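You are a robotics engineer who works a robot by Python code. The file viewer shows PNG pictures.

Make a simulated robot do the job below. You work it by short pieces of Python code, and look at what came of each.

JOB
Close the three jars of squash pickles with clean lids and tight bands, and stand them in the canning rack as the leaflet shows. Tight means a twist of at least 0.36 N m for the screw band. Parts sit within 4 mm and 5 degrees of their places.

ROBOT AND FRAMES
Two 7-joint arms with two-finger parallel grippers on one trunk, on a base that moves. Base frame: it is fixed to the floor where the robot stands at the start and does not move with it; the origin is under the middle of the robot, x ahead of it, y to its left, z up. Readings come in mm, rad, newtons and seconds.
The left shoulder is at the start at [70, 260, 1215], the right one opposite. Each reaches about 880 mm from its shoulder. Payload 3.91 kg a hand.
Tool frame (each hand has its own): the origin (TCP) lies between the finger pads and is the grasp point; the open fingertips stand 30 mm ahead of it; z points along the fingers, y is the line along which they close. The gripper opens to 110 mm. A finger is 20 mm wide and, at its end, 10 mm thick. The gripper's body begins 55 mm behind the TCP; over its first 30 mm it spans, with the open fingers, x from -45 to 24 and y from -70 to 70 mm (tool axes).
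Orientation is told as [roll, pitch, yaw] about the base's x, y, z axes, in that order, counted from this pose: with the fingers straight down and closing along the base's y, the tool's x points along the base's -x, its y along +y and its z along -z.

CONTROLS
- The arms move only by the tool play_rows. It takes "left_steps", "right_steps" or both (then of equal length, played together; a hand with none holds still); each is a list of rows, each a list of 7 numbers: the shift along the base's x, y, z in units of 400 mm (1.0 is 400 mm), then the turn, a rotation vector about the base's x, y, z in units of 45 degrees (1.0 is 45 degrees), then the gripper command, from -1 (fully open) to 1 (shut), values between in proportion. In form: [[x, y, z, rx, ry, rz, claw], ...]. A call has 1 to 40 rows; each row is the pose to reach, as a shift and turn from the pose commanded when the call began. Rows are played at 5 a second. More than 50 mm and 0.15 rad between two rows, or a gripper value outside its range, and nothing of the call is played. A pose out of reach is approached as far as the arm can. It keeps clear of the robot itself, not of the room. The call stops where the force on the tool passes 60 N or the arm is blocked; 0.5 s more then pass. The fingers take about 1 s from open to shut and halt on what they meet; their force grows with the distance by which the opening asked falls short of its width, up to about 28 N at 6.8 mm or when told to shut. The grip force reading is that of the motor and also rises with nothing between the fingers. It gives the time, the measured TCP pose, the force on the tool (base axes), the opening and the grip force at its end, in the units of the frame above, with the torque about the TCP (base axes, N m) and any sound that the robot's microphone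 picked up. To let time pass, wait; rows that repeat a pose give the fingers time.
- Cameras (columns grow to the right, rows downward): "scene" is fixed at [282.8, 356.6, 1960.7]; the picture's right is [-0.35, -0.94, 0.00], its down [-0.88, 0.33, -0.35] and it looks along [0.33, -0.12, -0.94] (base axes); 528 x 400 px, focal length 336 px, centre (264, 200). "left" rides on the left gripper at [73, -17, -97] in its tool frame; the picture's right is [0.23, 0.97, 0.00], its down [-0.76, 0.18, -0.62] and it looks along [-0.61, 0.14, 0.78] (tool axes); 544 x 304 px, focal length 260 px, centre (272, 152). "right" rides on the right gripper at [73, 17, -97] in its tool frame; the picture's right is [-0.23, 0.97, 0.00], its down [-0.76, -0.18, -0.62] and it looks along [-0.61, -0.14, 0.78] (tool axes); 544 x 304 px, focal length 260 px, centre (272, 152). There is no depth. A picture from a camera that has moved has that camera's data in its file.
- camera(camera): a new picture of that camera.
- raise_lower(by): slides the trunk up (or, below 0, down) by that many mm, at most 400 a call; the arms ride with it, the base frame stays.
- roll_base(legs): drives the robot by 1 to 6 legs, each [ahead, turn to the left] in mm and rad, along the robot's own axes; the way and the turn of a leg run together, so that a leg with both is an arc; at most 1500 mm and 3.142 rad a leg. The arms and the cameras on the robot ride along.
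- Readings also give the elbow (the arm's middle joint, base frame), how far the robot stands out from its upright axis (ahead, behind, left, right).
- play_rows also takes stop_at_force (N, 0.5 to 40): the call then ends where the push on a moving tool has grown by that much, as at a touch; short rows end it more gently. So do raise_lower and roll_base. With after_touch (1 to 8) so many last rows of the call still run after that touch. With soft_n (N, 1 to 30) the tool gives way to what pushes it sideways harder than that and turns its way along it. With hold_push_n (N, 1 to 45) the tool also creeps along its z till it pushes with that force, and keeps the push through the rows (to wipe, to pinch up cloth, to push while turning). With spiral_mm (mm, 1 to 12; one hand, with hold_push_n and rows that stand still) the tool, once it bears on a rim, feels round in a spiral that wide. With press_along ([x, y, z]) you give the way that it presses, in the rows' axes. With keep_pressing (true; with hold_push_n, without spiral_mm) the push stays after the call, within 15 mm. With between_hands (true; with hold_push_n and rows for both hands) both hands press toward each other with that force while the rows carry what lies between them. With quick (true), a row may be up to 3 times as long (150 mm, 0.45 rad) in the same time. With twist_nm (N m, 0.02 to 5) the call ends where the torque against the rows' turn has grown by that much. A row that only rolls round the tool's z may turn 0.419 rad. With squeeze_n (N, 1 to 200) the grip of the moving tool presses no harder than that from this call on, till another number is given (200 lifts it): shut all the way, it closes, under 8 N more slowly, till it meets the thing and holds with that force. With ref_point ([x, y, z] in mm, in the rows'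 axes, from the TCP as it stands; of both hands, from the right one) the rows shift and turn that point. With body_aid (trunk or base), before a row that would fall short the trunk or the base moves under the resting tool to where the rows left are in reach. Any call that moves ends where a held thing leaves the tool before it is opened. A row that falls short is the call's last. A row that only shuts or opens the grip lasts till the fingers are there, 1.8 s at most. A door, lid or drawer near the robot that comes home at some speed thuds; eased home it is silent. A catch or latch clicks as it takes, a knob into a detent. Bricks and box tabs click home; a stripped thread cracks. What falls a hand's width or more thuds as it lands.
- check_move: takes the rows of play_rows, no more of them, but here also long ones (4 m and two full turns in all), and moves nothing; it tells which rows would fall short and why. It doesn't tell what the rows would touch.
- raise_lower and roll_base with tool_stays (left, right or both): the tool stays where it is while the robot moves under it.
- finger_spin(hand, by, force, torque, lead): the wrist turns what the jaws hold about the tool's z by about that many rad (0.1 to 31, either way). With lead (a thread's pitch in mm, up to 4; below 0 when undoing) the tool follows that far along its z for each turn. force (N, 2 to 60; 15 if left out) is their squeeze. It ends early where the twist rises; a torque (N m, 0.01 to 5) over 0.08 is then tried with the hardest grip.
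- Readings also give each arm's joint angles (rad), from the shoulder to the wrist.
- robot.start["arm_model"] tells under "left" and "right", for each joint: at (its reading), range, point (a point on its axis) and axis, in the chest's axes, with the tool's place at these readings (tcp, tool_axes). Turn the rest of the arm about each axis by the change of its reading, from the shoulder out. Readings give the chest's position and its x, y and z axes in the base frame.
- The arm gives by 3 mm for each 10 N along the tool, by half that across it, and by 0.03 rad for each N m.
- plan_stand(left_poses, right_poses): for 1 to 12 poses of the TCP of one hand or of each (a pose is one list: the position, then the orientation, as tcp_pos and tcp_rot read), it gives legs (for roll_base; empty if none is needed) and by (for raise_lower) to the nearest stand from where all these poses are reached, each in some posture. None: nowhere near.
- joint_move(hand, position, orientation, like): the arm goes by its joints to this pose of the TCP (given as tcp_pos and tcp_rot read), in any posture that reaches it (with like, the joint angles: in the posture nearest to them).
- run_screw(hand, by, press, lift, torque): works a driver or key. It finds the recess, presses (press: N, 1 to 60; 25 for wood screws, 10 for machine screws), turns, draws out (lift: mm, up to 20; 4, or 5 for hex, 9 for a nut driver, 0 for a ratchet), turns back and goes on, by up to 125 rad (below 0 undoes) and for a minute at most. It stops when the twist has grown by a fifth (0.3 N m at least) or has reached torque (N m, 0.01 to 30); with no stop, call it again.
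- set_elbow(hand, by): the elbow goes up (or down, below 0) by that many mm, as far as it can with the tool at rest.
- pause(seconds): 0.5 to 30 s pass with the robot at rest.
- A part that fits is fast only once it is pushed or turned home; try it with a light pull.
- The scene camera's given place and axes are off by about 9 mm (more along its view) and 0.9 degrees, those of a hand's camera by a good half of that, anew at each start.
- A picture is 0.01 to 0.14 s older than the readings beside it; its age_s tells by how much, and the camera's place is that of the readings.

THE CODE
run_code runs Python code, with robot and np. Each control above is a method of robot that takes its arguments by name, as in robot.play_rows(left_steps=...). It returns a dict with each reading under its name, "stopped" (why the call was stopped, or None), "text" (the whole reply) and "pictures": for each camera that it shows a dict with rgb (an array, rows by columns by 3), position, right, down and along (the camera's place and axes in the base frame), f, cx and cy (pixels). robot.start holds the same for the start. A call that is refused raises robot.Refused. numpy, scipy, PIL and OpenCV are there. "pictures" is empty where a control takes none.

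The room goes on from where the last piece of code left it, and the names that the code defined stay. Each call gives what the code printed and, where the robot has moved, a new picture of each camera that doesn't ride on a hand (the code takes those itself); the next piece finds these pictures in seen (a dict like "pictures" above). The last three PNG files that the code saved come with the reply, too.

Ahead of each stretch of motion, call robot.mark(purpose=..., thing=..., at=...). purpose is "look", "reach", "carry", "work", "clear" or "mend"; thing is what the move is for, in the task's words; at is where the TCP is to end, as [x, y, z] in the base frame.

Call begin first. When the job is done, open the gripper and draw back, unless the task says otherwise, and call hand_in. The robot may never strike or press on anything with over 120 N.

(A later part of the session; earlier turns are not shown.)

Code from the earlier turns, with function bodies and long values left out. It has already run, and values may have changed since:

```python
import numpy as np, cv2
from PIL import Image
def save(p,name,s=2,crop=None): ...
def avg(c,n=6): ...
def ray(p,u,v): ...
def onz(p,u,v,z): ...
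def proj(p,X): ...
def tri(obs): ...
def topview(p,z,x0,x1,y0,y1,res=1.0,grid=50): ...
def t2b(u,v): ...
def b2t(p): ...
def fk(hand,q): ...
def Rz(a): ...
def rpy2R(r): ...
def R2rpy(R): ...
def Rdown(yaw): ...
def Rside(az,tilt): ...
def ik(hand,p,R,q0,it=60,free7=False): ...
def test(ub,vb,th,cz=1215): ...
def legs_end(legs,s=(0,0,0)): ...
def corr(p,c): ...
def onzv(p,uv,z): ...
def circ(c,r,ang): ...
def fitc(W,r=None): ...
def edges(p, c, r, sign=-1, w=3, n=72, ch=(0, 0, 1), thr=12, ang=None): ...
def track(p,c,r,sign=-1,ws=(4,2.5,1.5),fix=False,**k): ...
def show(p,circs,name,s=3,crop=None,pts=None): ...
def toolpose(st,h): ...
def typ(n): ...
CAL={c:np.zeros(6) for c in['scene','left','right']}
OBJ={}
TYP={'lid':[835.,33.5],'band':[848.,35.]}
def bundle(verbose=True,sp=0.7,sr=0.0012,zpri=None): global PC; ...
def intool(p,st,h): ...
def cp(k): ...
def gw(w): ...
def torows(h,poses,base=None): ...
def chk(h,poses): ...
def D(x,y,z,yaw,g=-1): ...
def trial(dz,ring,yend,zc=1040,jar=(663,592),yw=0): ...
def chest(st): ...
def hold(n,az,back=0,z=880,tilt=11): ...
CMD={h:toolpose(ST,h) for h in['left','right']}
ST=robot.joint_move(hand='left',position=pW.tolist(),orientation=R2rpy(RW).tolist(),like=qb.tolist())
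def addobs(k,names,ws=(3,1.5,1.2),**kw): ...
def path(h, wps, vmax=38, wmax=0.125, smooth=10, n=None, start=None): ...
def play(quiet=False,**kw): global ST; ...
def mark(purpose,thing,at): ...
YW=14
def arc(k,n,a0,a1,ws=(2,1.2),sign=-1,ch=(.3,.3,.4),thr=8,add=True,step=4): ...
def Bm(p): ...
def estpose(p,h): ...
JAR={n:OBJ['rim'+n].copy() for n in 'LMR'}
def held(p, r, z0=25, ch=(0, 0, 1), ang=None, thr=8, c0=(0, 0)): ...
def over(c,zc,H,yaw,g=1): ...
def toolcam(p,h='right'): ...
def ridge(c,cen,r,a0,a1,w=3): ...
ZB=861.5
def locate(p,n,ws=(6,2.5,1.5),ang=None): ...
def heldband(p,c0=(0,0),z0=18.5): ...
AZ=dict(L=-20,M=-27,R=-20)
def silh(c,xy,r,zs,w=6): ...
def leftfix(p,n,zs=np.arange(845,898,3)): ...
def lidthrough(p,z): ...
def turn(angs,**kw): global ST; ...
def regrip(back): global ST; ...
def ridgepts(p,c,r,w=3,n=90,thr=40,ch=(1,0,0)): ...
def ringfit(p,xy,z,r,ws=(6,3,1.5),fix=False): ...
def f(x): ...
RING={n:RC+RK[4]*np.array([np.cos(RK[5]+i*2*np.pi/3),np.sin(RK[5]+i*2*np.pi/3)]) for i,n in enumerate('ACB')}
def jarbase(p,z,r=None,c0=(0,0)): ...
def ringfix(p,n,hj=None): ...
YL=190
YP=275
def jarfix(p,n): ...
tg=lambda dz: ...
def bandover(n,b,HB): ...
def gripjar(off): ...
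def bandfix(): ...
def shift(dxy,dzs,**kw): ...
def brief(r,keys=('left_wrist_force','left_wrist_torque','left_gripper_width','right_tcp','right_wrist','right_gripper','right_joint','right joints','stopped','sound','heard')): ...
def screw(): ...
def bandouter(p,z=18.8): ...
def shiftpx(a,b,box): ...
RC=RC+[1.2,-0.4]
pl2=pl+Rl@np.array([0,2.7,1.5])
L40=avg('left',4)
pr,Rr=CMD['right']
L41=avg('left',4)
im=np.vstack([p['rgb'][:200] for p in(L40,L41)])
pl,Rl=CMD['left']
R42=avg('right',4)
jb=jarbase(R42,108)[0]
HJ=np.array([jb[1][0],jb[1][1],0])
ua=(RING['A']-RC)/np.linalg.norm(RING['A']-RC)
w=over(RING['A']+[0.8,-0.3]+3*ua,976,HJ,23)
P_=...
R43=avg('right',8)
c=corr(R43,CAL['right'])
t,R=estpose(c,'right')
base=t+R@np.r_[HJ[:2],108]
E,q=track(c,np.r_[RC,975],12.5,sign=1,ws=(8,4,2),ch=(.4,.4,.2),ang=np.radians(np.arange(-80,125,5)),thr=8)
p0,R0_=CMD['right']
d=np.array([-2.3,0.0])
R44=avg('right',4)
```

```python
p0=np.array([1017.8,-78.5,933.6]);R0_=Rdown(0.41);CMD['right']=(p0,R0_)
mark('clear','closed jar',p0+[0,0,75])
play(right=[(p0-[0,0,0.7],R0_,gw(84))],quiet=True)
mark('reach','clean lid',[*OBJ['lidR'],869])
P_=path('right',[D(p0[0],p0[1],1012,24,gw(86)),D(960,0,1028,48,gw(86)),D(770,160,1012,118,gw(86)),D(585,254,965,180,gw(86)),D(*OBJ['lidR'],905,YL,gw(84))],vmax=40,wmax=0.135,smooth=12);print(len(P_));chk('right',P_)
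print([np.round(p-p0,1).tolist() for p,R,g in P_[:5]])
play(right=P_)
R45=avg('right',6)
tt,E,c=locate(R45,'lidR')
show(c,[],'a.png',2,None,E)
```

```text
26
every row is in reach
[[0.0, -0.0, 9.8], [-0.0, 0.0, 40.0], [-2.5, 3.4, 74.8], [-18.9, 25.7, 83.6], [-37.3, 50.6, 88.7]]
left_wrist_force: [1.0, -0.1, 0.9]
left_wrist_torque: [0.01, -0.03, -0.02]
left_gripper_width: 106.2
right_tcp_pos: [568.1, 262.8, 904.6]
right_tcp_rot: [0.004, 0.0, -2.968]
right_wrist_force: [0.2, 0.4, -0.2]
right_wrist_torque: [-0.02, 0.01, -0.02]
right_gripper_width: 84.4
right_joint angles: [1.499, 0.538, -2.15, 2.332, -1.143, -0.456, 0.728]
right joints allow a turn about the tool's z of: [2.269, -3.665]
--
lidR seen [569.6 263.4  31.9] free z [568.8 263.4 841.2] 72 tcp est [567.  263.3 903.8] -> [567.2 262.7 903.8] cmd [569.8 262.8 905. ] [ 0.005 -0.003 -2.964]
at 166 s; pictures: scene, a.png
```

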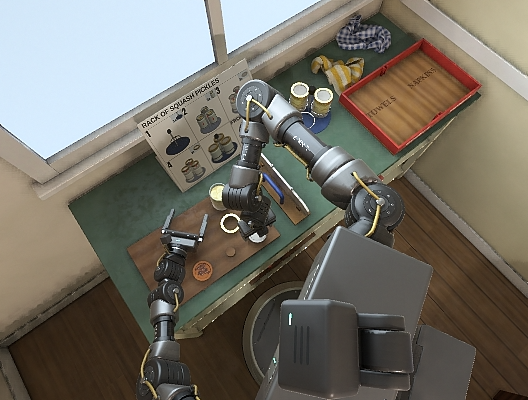

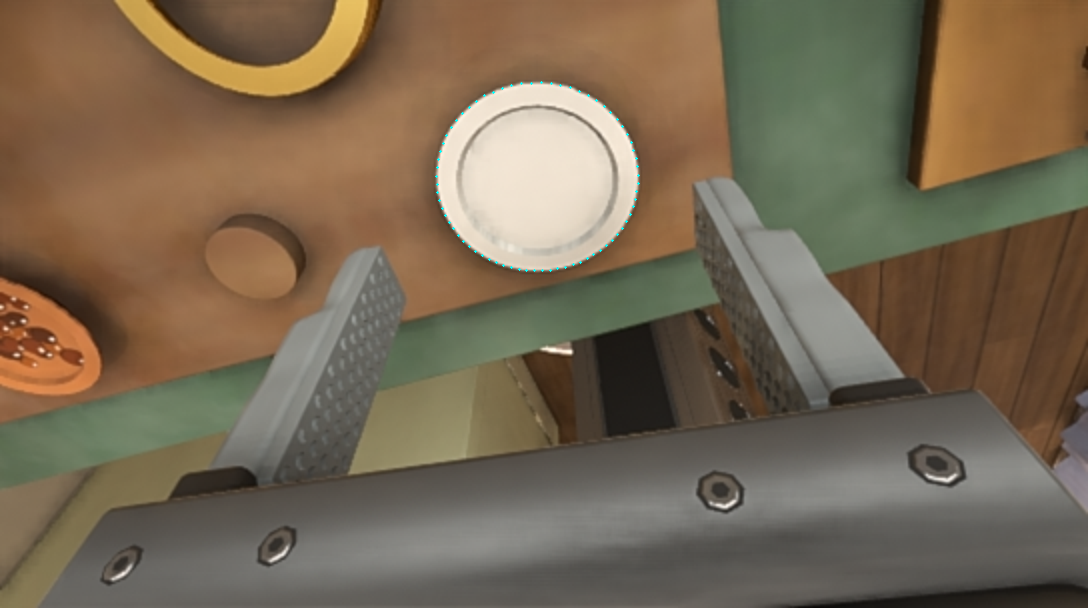

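```python
b=OBJ['lidR']+[1.3,0]
mark('reach','clean lid',[*b,869.5])
play(right=path('right',[D(*b,869.5,YL,gw(76))],vmax=20)+[D(*b,869.5,YL,1)],squeeze_n=10)
R46=avg('right',6)
HL,E,c=held(R46,TYP['lid'][1]+0.15,z0=25)
assert 61<ST['right_gripper_width']<65 and HL[2]<28
mark('carry','clean lid',over(JAR['R'],926.5,HL,YP)[0])
w=over(JAR['R'],943,HL,YP)
P_=path('right',[D(b[0]+3,b[1]+2,905,YL+5,1),D(636,294,982,YL+40,1),D(w[0][0]-12,w[0][1]-6,984,YP-4,1),w],vmax=32,wmax=0.135,smooth=12);print(len(P_));chk('right',P_)
play(right=P_)
R47=avg('right',8)
rim=jarfix(R47,'R');HL2,E,c=held(R47,TYP['lid'][1]+0.15,z0=25)
```

```text
left_wrist_force: [0.3, -0.2, -0.3]
left_wrist_torque: [0.0, 0.05, 0.0]
left_gripper_width: 106.2
right_tcp_pos: [569.5, 262.0, 868.8]
right_tcp_rot: [0.001, 0.001, -2.966]
right_wrist_force: [-0.7, -0.1, 0.2]
right_wrist_torque: [-0.04, 0.01, 0.0]
right_gripper_width: 63.4
right_joint angles: [1.401, 0.548, -2.169, 2.229, -1.079, -0.52, 0.604]
right joints allow a turn about the tool's z of: [2.269, -3.665]
--
held [-0.07 -0.16 26.37] rms 0.08 78
14
every row is in reach
left_wrist_force: [0.2, 0.0, 0.7]
left_wrist_torque: [0.0, 0.02, 0.01]
left_gripper_width: 106.2
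right_tcp_pos: [727.8, 340.7, 968.4]
right_tcp_rot: [-0.001, -0.002, -1.487]
right_wrist_force: [0.6, 1.0, -0.3]
right_wrist_torque: [0.01, -0.01, 0.01]
right_gripper_width: 63.4
right_joint angles: [1.738, 0.632, -2.131, 1.847, -1.093, 0.009, -1.285]
right joints allow a turn about the tool's z of: [4.363, -1.745]
--
base [-1.23  0.23 34.03] [-1.19  0.23 34.  ] 64 -> rim [-1.42  0.14 42.29] rim inner None tcp [726.9 340.2 968.2] cmd [729.2 339.6 969.4] [-1.000e-03 -3.000e-03 -1.484e+00]
held [-0.41 -0.33 26.78] rms 0.08 77
at 172 s; pictures: scene, a.png
```

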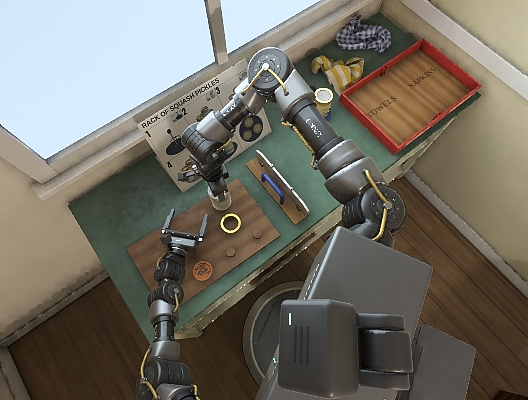

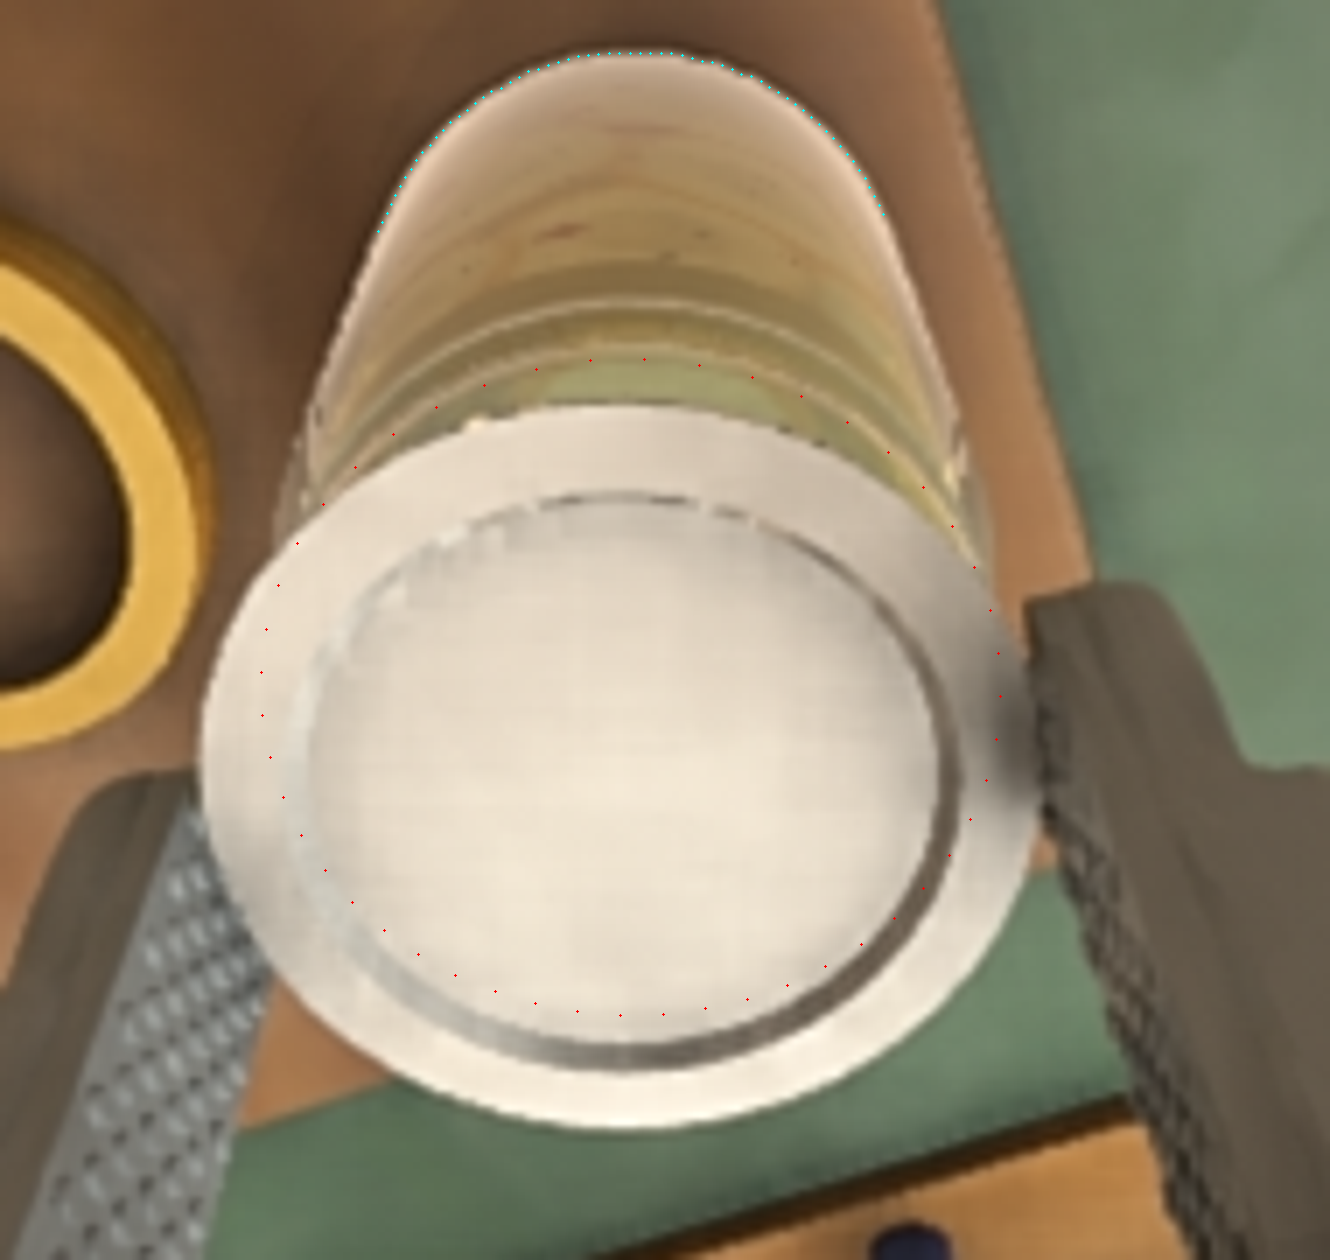

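```python
shift((-0.9,0.2),[-4,-7,-9],quiet=True)
R48=avg('right',8);rim=jarfix(R48,'R');print(ST['right_tcp_pos'],ST['right_wrist_force'])
```

```text
base [3.0e-02 4.6e-01 3.4e+01] [2.0e-02 4.6e-01 3.4e+01] 64 -> rim [-0.2   0.43 33.57] rim inner None tcp [727.1 340.3 959.6] cmd [729.5 338.7 960.4] [ 0.    -0.003 -1.483]
[727.2, 341.1, 959.5] [-0.8, -0.6, 0.3]
at 173 s; pictures: scene, a.png
```

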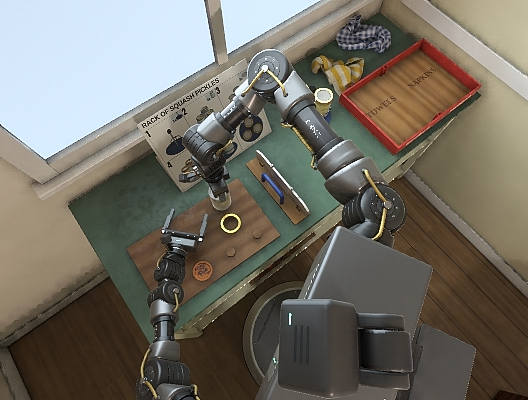

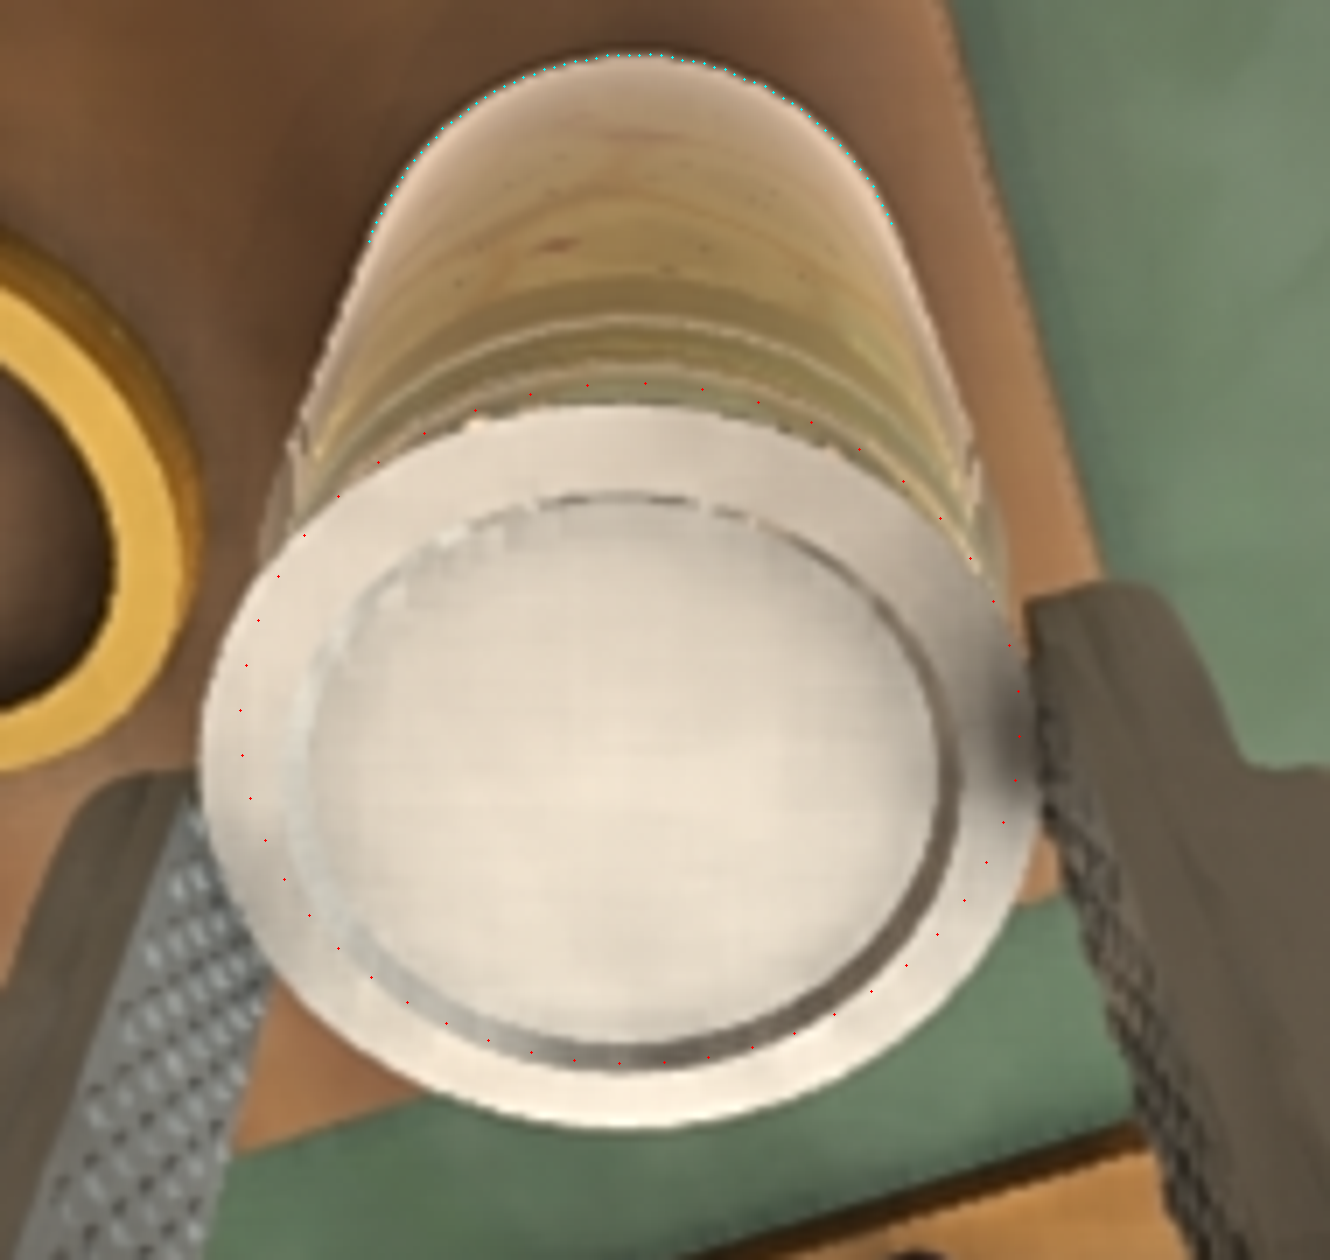

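```python
shift((0.1,0.7),[-1,-3,-5,-7,-8.5],stop_at_force=3)
R49=avg('right',8);rim=jarfix(R49,'R');HL2,E,c=held(R49,TYP['lid'][1]+0.15,z0=26)
```

```text
left_wrist_force: [0.3, -0.2, 0.5]
left_wrist_torque: [0.02, 0.04, -0.02]
left_gripper_width: 106.2
right_tcp_pos: [730.1, 339.3, 953.8]
right_tcp_rot: [-0.001, -0.002, -1.488]
right_wrist_force: [-1.2, -0.2, 0.6]
right_wrist_torque: [0.01, 0.02, 0.0]
right_gripper_width: 63.4
right_joint angles: [1.705, 0.628, -2.136, 1.827, -1.075, -0.012, -1.3]
right joints allow a turn about the tool's z of: [4.363, -1.745]
stopped in row 5 (right hand): the force on the tool changed by as much as was asked; the commanded pose now lies on the row's line, as far along as the tool got
--
base [-0.15 -0.61 34.08] [-0.06 -0.59 34.  ] 64 -> rim [-0.35 -0.66 27.43] rim inner None tcp [727.6 340.7 953.1] cmd [730.1 339.3 953.8] [-1.000e-03 -4.000e-03 -1.484e+00]
held [-0.33 -0.29 26.65] rms 0.07 78
at 174 s; pictures: scene, a.png
```

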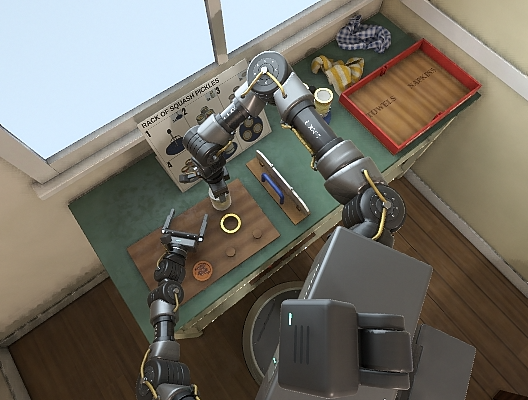

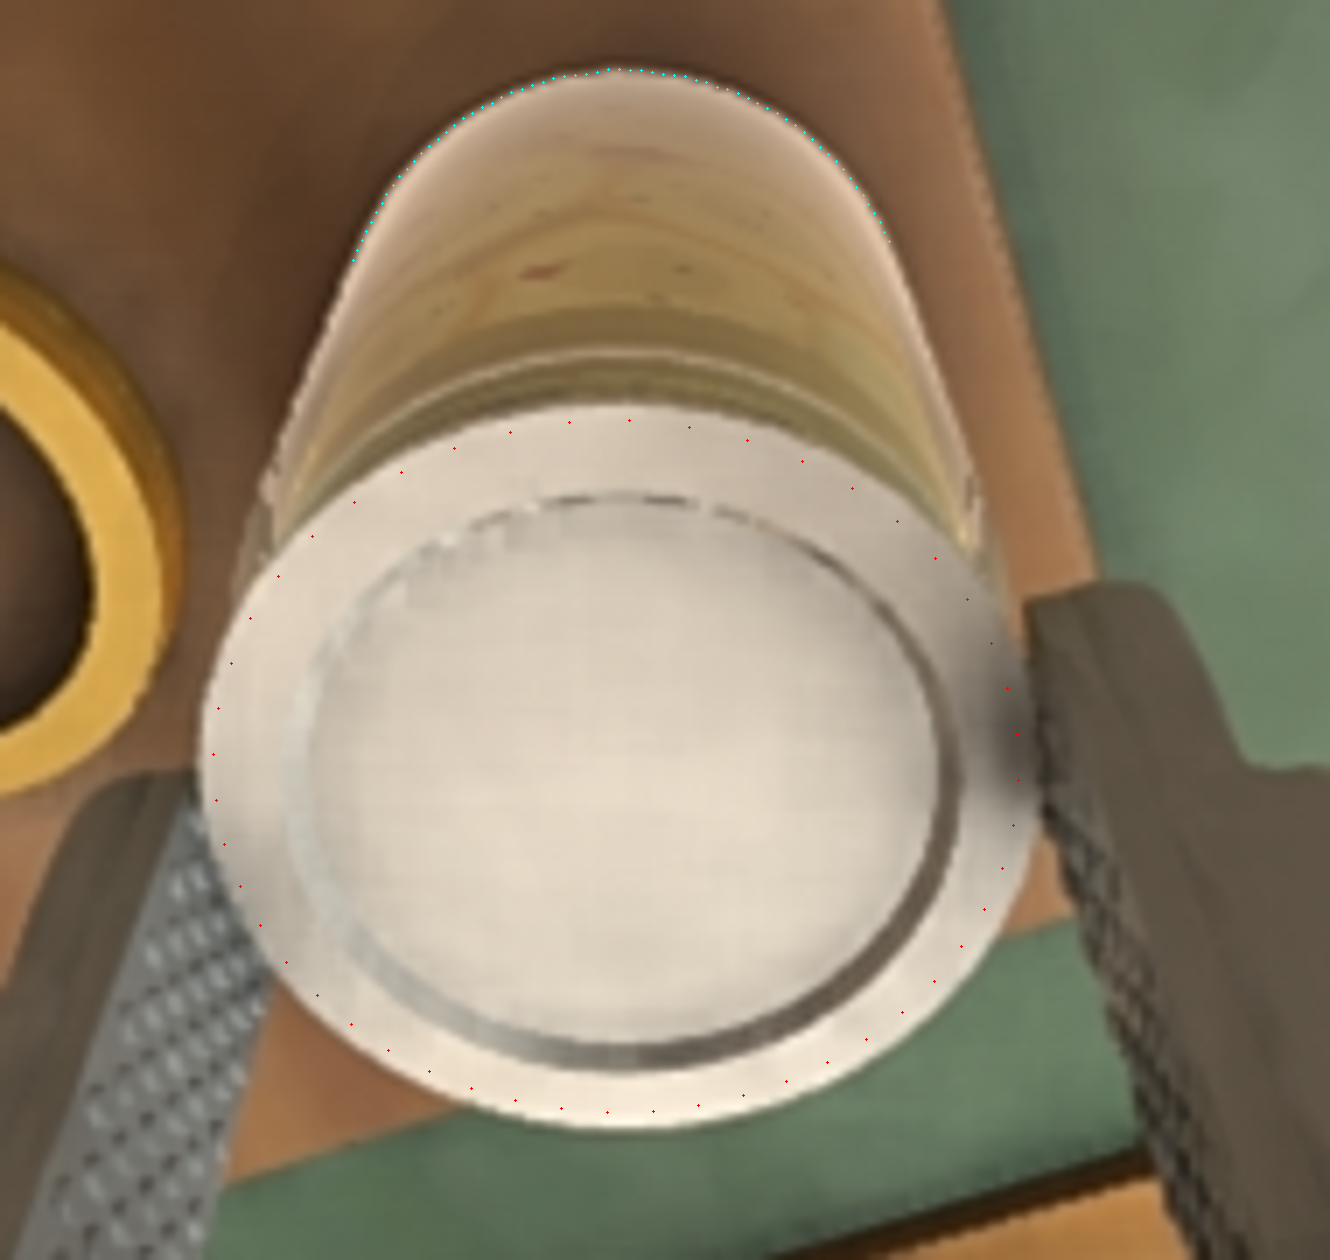

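```python
CMD['right']=(np.array([729.2,339.6,953.5]),Rdown(np.radians(YP)))
p0,R0_=CMD['right']
mark('clear','clean lid',p0+[0,0,25])
play(right=[(p0,R0_,gw(80))],quiet=True)
mark('reach','screw band',[*OBJ['bandR'],ZB])
P_=path('right',[D(p0[0]-2,p0[1],986,YP+12,gw(86)),D(OBJ['bandR'][0]+3,OBJ['bandR'][1],978,345,gw(86)),D(*OBJ['bandR'],895,374,gw(86))],vmax=28,wmax=0.14,smooth=8);print(len(P_));chk('right',P_)
play(right=P_)
R50=avg('right',6);L50=avg('left',3)
tt,E,c=locate(R50,'bandR')
show(c,[],'a.png',2,None,E);save(L50,'b.png',2)
```

```text
15
every row is in reach
left_wrist_force: [-0.4, 0.2, 0.6]
left_wrist_torque: [0.02, 0.01, -0.03]
left_gripper_width: 106.2
right_tcp_pos: [637.7, 335.8, 894.6]
right_tcp_rot: [0.0, -0.002, 0.244]
right_wrist_force: [0.4, 0.6, 0.4]
right_wrist_torque: [-0.01, 0.0, 0.0]
right_gripper_width: 86.3
right_joint angles: [1.618, 0.478, -2.253, 1.997, -0.939, -0.22, -2.766]
right joints allow a turn about the tool's z of: [5.76, -0.175]
--
bandR seen [636.3 336.9  34.4] free z [637.4 337.  841. ] 65 tcp est [636.1 336.5 892.7] -> [636.6 335.7 892.7] cmd [636.9 336.2 895. ] [ 0.005 -0.004  0.248]
at 178 s; pictures: scene, a.png, b.png
```

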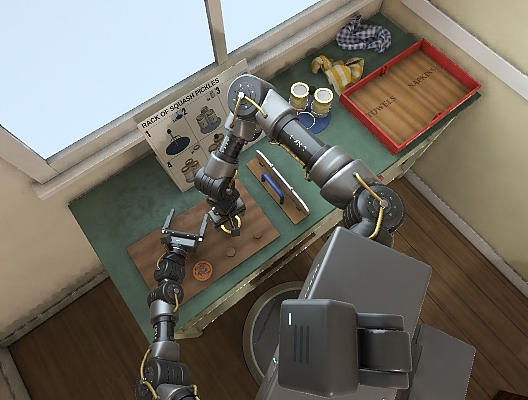

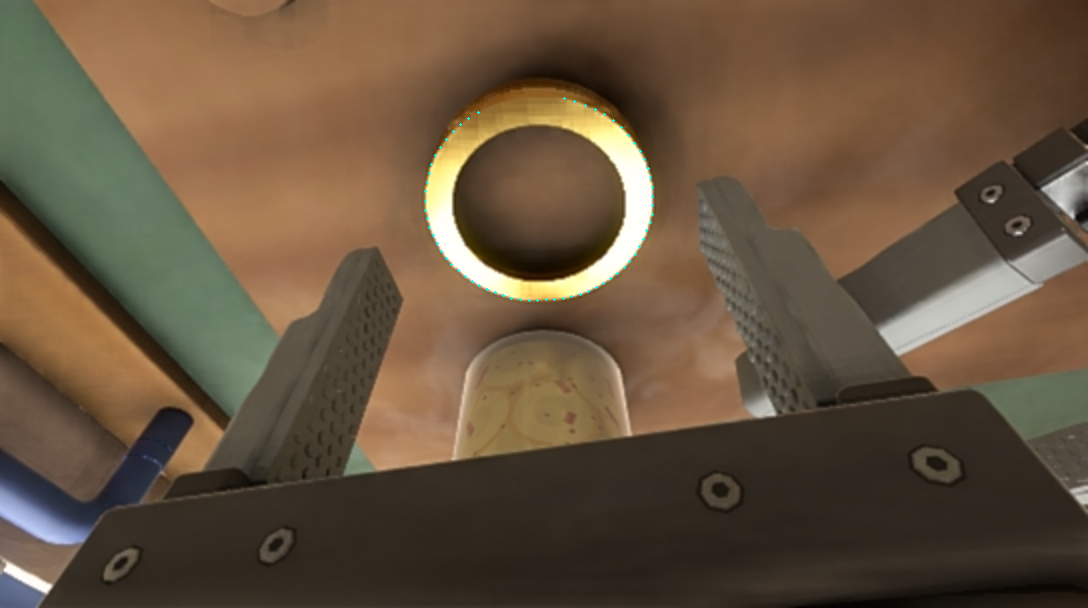

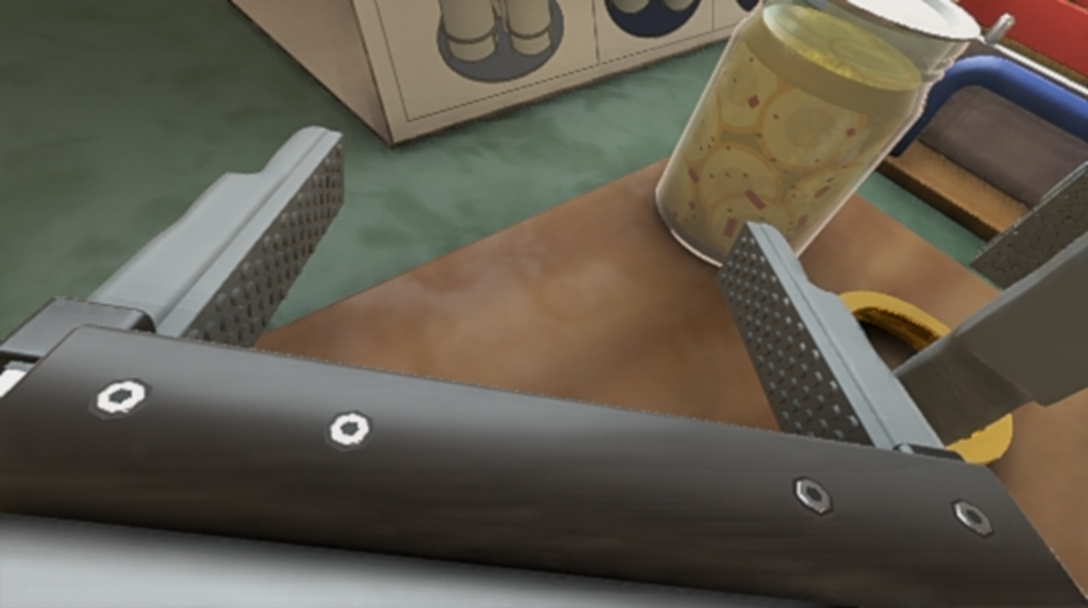

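```python
b=OBJ['bandR']+[0.5,0.3]
mark('reach','screw band',[*b,ZB])
play(right=path('right',[D(*b,ZB+1,YW,gw(80))],vmax=20)+[D(*b,ZB+1,YW,1)],squeeze_n=200)
R51=avg('right',6);HB,E,c=heldband(R51,z0=19)
assert 68<ST['right_gripper_width']<72
AZ['R']=-22
bandover('R',b,HB)
R52=avg('right',3);L52=avg('left',6);off=leftfix(L52,'R',zs=np.arange(850,898,3))
save(R52,'a.png',2);show(corr(L52,CAL['left']),[(np.r_[JAR['R'],z],34) for z in(832,870,903)],'b.png',2)
```

```text
left_wrist_force: [0.0, 0.3, 0.1]
left_wrist_torque: [0.03, 0.01, -0.01]
left_gripper_width: 106.2
right_tcp_pos: [638.0, 337.4, 862.5]
right_tcp_rot: [0.001, -0.002, 0.244]
right_wrist_force: [-0.4, -0.7, 1.1]
right_wrist_torque: [0.0, -0.02, 0.03]
right_gripper_width: 69.3
right_joint angles: [1.545, 0.464, -2.264, 1.923, -0.901, -0.253, -2.817]
right joints allow a turn about the tool's z of: [5.934, -0.175]
--
inner [-0.75 -0.23 26.74] 90 outer [-0.96 -0.31 34.78] 62
band [-0.18 -0.08 18.14]
11 12 finger clearance 24.6
every row is in reach
left_wrist_force: [-0.1, 0.2, -0.7]
left_wrist_torque: [0.01, -0.02, -0.04]
left_gripper_width: 109.3
right_tcp_pos: [728.2, 338.9, 976.7]
right_tcp_rot: [-0.001, 0.001, 0.245]
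right_wrist_force: [-0.2, -0.5, 0.1]
right_wrist_torque: [-0.02, -0.03, 0.04]
right_gripper_width: 69.3
right_joint angles: [1.81, 0.607, -2.231, 1.871, -1.019, 0.042, -2.99]
right joints allow a turn about the tool's z of: [6.109, 0.0]
--
jar [729.5 340.3] 33.6 in tool [-3.  -1.1 66. ] tcp est [669.6 363.5 895.8] cmd [669.  363.8 892.6] [0.009 1.375 2.765]
at 183 s; pictures: scene, a.png, b.png
```

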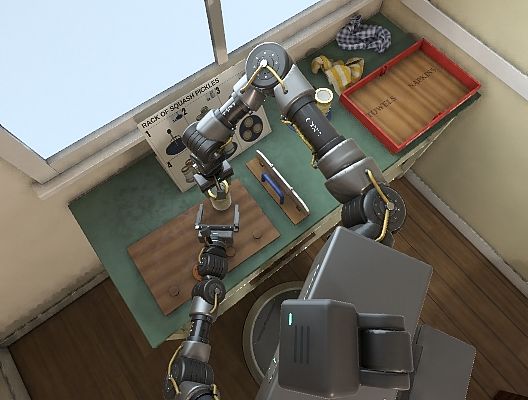

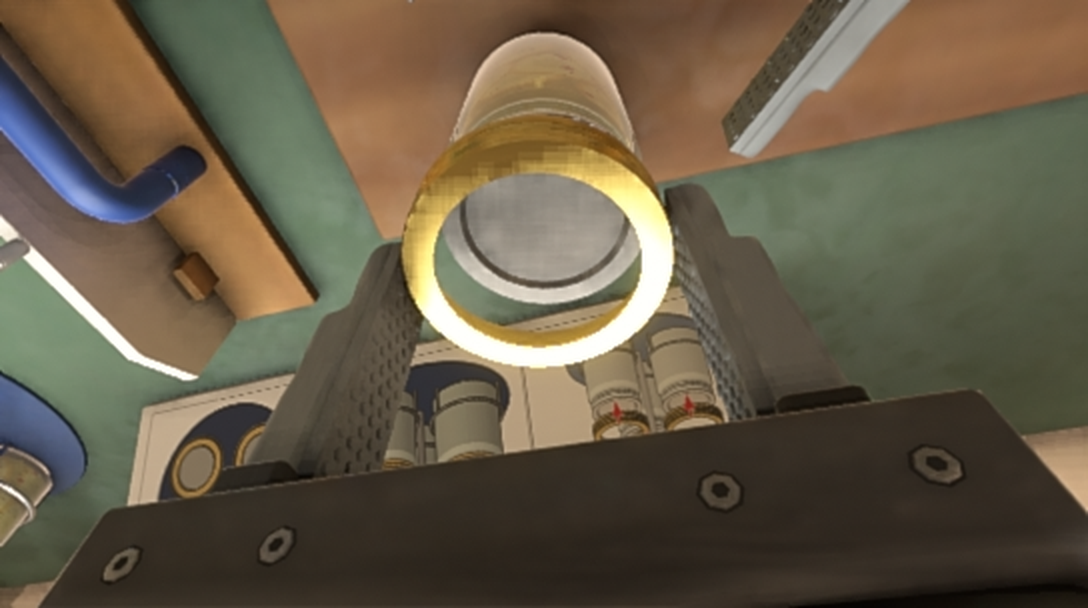

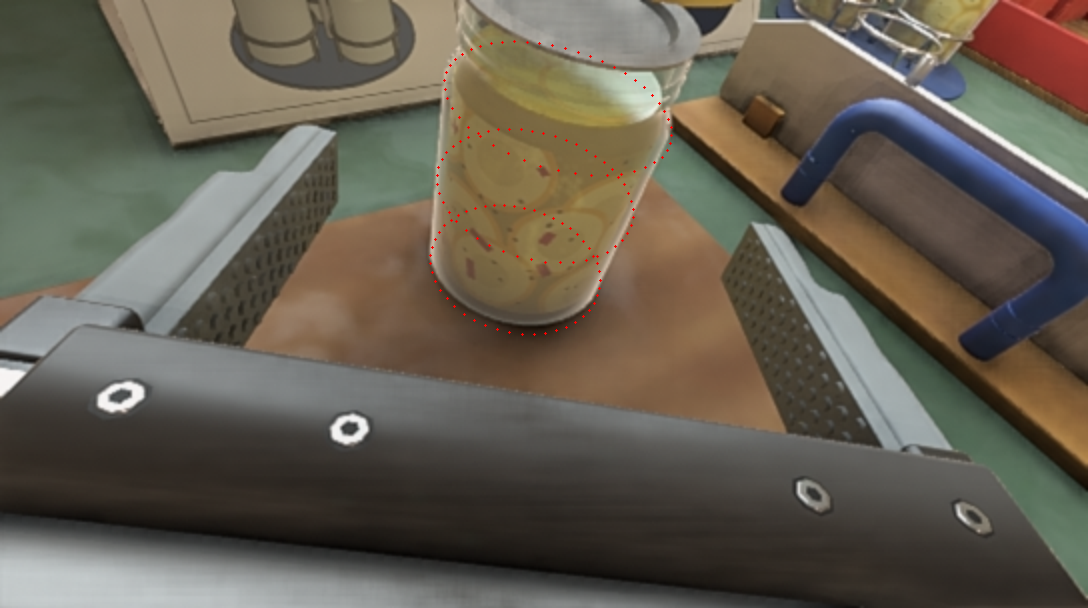

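```python
gripjar(off)
HB,q=bandfix()
```

```text
left_wrist_force: [-0.6, 0.6, 1.6]
left_wrist_torque: [0.02, 0.02, 0.03]
left_gripper_width: 67.6
right_tcp_pos: [728.6, 338.9, 976.4]
right_tcp_rot: [-0.001, 0.001, 0.245]
right_wrist_force: [0.2, 0.3, -1.0]
right_wrist_torque: [-0.04, 0.02, -0.02]
right_gripper_width: 69.3
right_joint angles: [1.808, 0.607, -2.231, 1.869, -1.018, 0.042, -2.99]
--
inner [-0.65 -0.25 26.76] 83 outer [-1.06 -0.26 34.75] 62
band [-0.02 -0.09 18.05]
lid [-3.66  2.2  32.2 ] free [-3.65  2.2  32.21] 53
base (array([-2.26535636,  1.87342374, 34.17185377]), array([-2.06442706,  1.91292902, 34.        ]), 64) [727.2 339.2 975.1] [-5.000e-04  2.000e-04  2.475e-01] cmd [728.9 339.6 976. ]
at 185 s; pictures: scene, a.png
```

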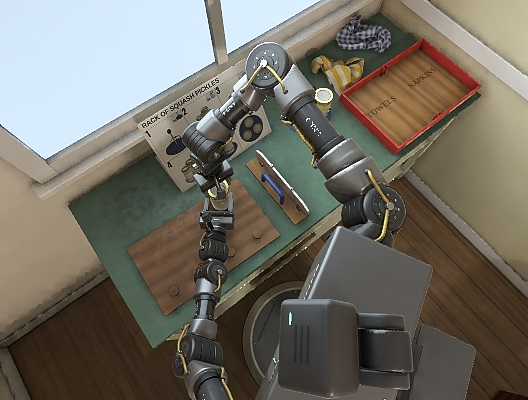

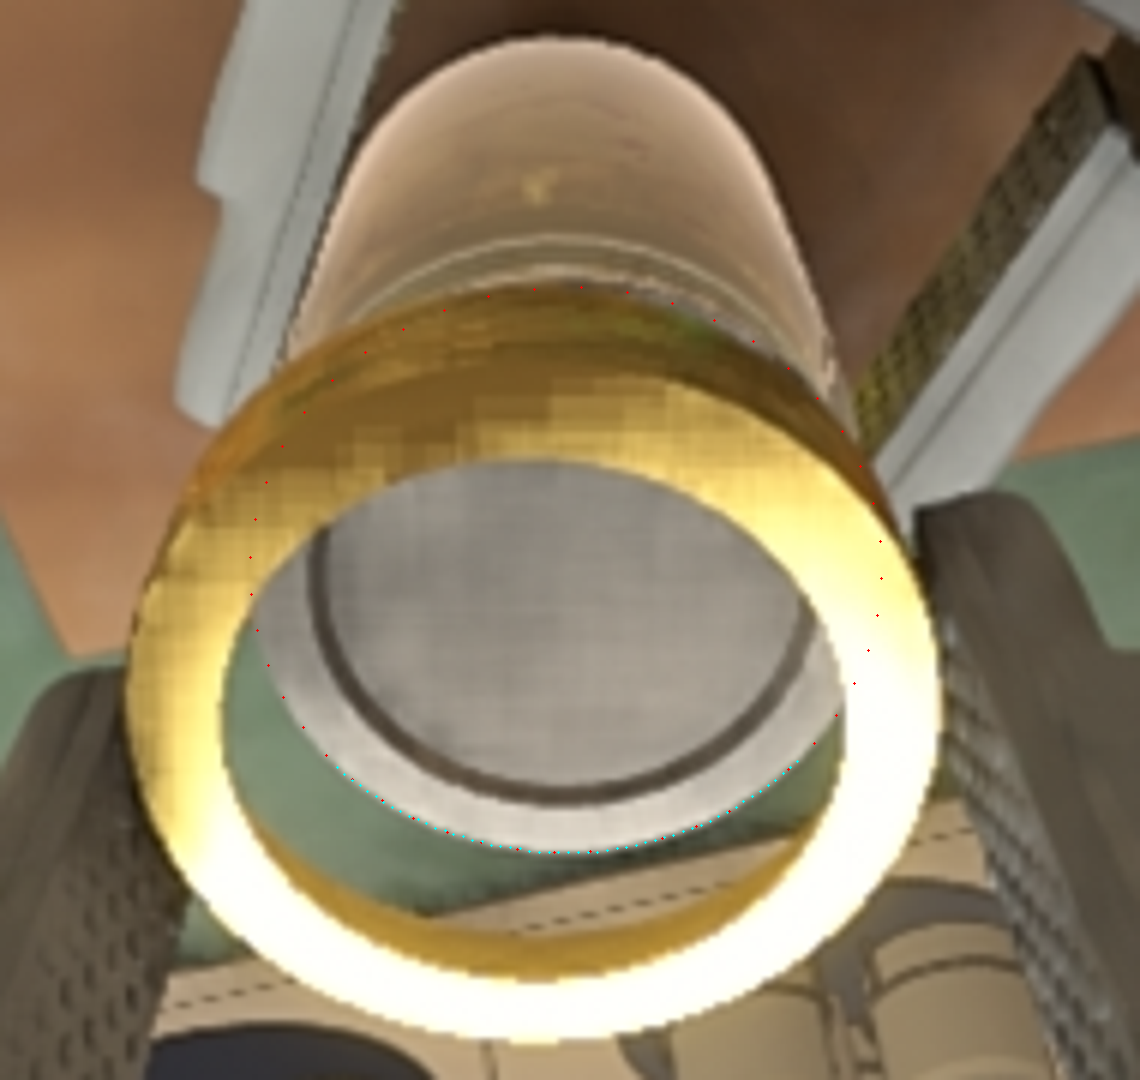

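```python
mark('carry','screw band',[*JAR['R'],953])
shift((-2.5,2.0),[-4,-8,-11],quiet=True)
R53=avg('right',6);t,R=estpose(corr(R53,CAL['right']),'right');zt=(t[2]+ST['right_tcp_pos'][2])/2
jb=jarbase(R53,zt-832)[0];print(jb,zt);save(R53,'a.png',5,(170,10,380,190))
```

```text
(array([ 1.12196841,  0.61551839, 34.04676707]), array([ 1.17625378,  0.62699145, 34.        ]), 64) 964.2587514599666
at 186 s; pictures: scene, a.png
```

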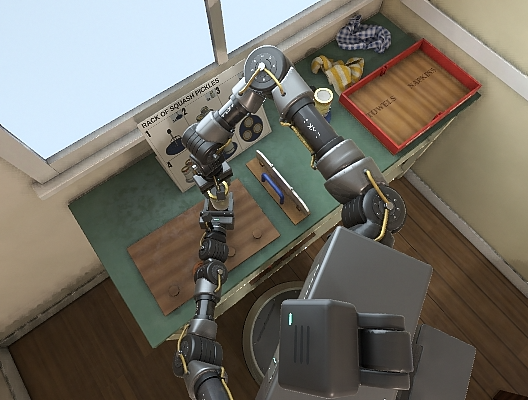

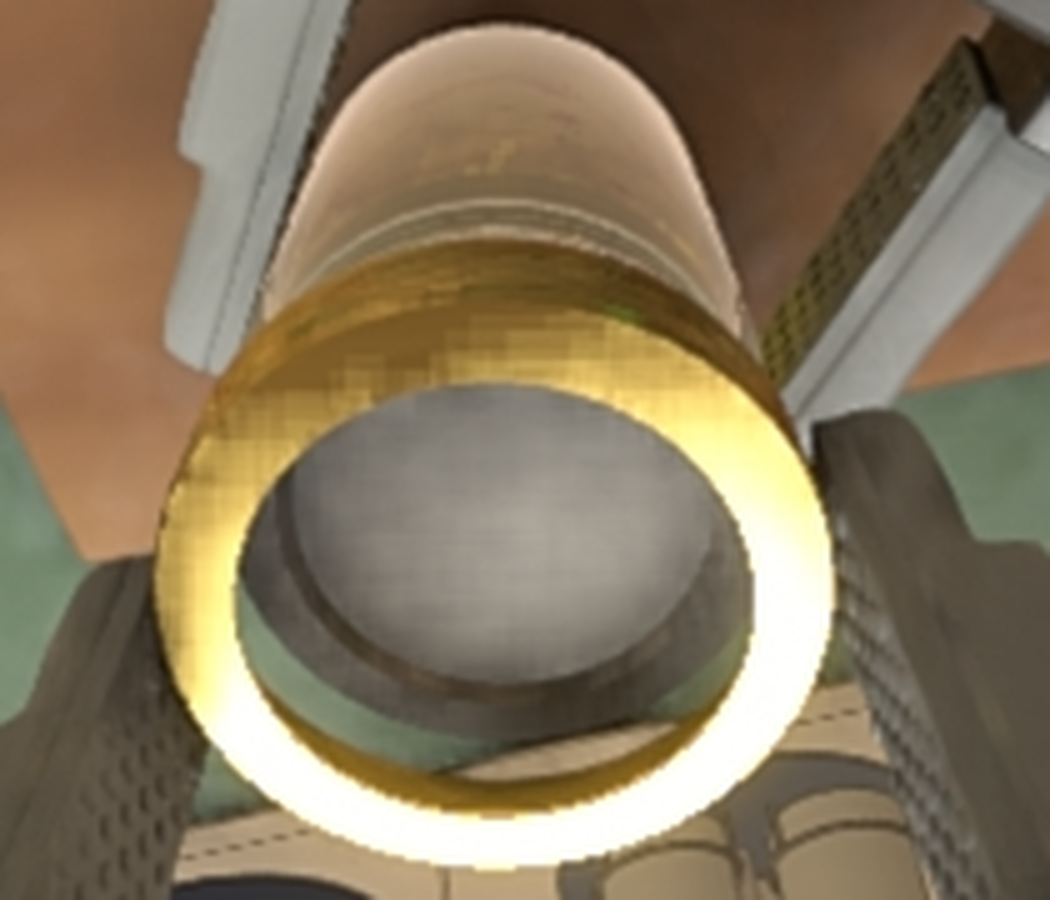

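```python
shift((0.6,0.9),[-3,-6,-9,-12,-15,-17],stop_at_force=4)
R54=avg('right',3);L54=avg('left',3)
save(R54,'a.png',4,(170,10,380,190));save(L54,'b.png',4,(180,0,460,170))
```

```text
left_wrist_force: [-0.5, -0.2, 1.3]
left_wrist_torque: [-0.03, 0.03, 0.0]
left_gripper_width: 67.6
right_tcp_pos: [729.4, 340.7, 951.8]
right_tcp_rot: [0.001, 0.001, 0.245]
right_wrist_force: [0.3, 0.3, -0.6]
right_wrist_torque: [0.0, 0.01, 0.04]
right_gripper_width: 69.3
right_joint angles: [1.761, 0.588, -2.258, 1.826, -0.97, 0.016, -3.011]
right joints allow a turn about the tool's z of: [6.109, 0.0]
stopped in row 6 (right hand): the force on the tool changed by as much as was asked; the commanded pose now lies on the row's line, as far along as the tool got
--
at 188 s; pictures: scene, a.png, b.png
```

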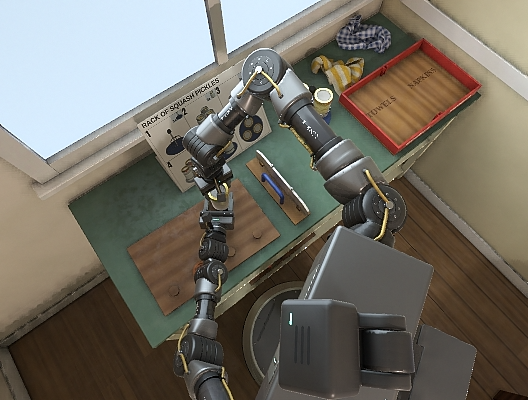

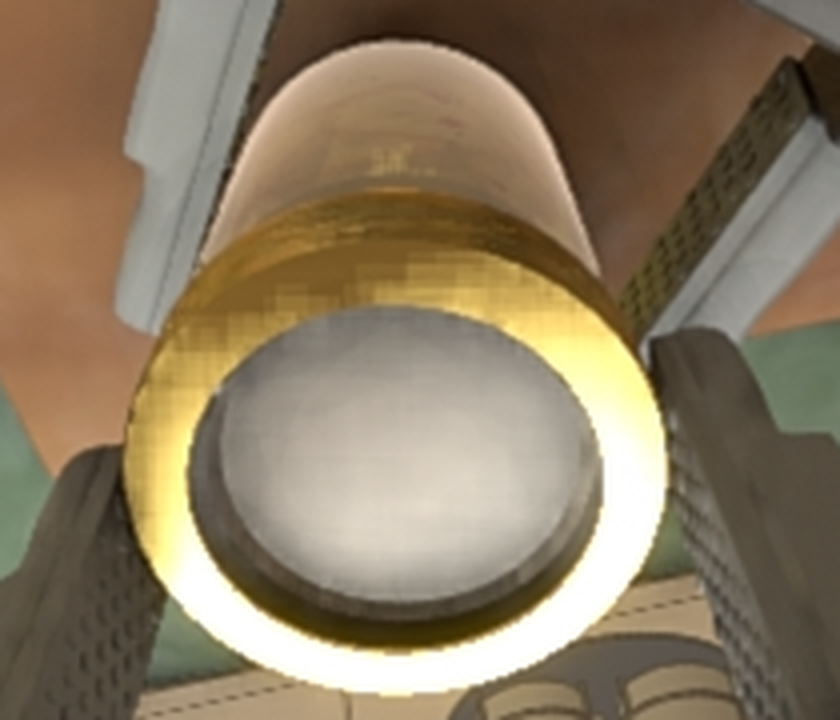

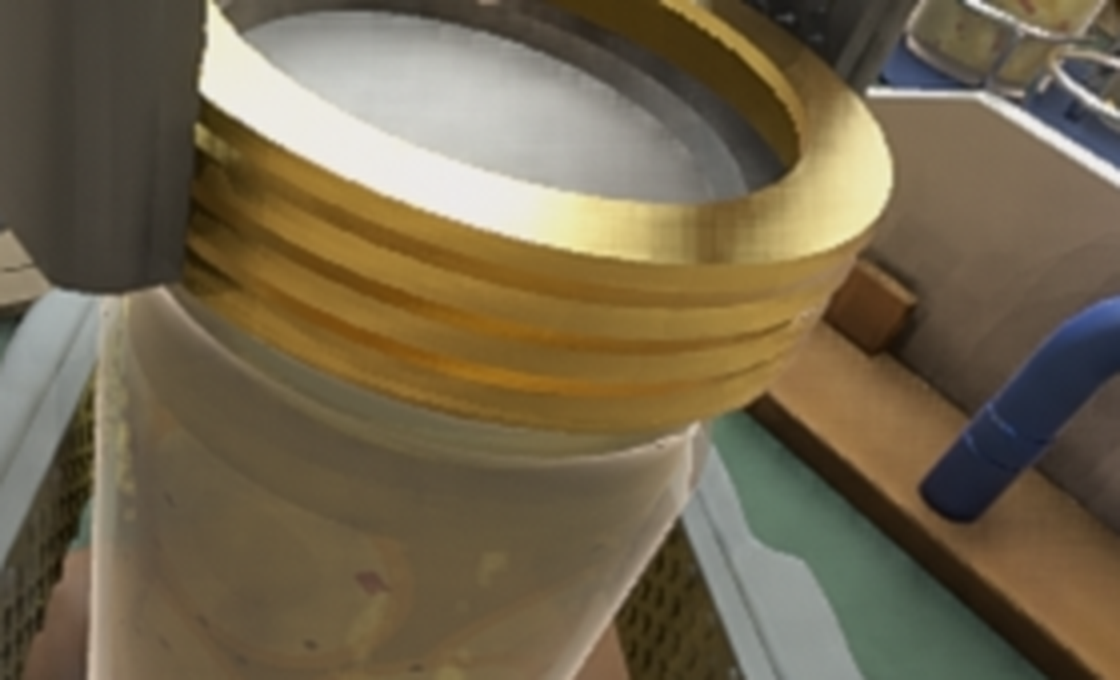

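```python
mark('work','screw band',CMD['right'][0]-[0,0,6])
turn(np.cumsum([0.12,0.24]+[0.3]*17+[0.24,0.12]),hold_push_n=5,twist_nm=0.25)
if not ST['stopped']:
    regrip(2.7)
    turn(np.cumsum([0.12,0.22,0.28,0.28,0.26,0.22,0.18,0.14,0.1,0.08]+[0.055]*15),hold_push_n=3,twist_nm=0.6)
print([l for l in ST['text'].split('\n') if not l.startswith(('left_','right_','chest'))])
R55=avg('right',4);L55=avg('left',3)
save(R55,'a.png',2);save(L55,'b.png',4,(180,0,460,170))
```

```text
left_wrist_force: [1.0, -0.1, 0.7]
left_wrist_torque: [-0.02, 0.0, -0.01]
left_gripper_width: 67.6
right_tcp_pos: [730.4, 341.7, 947.2]
right_tcp_rot: [0.003, 0.0, 0.709]
right_wrist_force: [-3.0, 0.0, 2.6]
right_wrist_torque: [0.02, 0.07, 0.04]
right_gripper_width: 69.3
right_joint angles: [1.347, 0.696, -1.548, 1.751, -1.48, -0.187, 2.663]
right joints allow a turn about the tool's z of: [0.349, -5.76]
--
left_wrist_force: [1.7, -0.2, -0.5]
left_wrist_torque: [0.08, 0.07, 0.12]
left_gripper_width: 67.6
right_tcp_pos: [730.4, 340.3, 946.6]
right_tcp_rot: [0.001, -0.003, -2.872]
right_wrist_force: [-0.7, -0.5, 0.8]
right_wrist_torque: [-0.12, -0.08, -0.03]
right_gripper_width: 69.6
right_joint angles: [1.663, 0.632, -2.098, 1.799, -1.094, -0.028, 0.059]
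right joints allow a turn about the tool's z of: [2.967, -3.142]
--
left_wrist_force: [0.5, 0.1, 1.2]
left_wrist_torque: [0.09, 0.05, 0.28]
left_gripper_width: 67.6
right_tcp_pos: [727.6, 341.6, 945.7]
right_tcp_rot: [-0.001, 0.001, 1.221]
right_wrist_force: [-1.6, 0.4, -0.6]
right_wrist_torque: [-0.07, -0.1, -0.26]
right_gripper_width: 69.5
right_joint angles: [1.487, 0.682, -1.794, 1.772, -1.312, -0.117, 2.189]
right joints allow a turn about the tool's z of: [0.873, -5.236]
stopped in row 17 (right hand): the torque grew by the amount asked; the commanded pose is now the measured one
--
['clock: 200.0', "right joints allow a turn about the tool's z of: [0.873, -5.236]", 'trunk travel left (down, up): [-819.0, 121.0]', 'robot x, y, heading: [172.4, 204.7, 0.753]', 'stands out: [565.0, 284.0, 325.0, 550.0]', 'stops so far: 1', 'stopped in row 17 (right hand): the torque grew by the amount asked; the commanded pose is now the measured one']
at 200 s; pictures: scene, a.png, b.png
```

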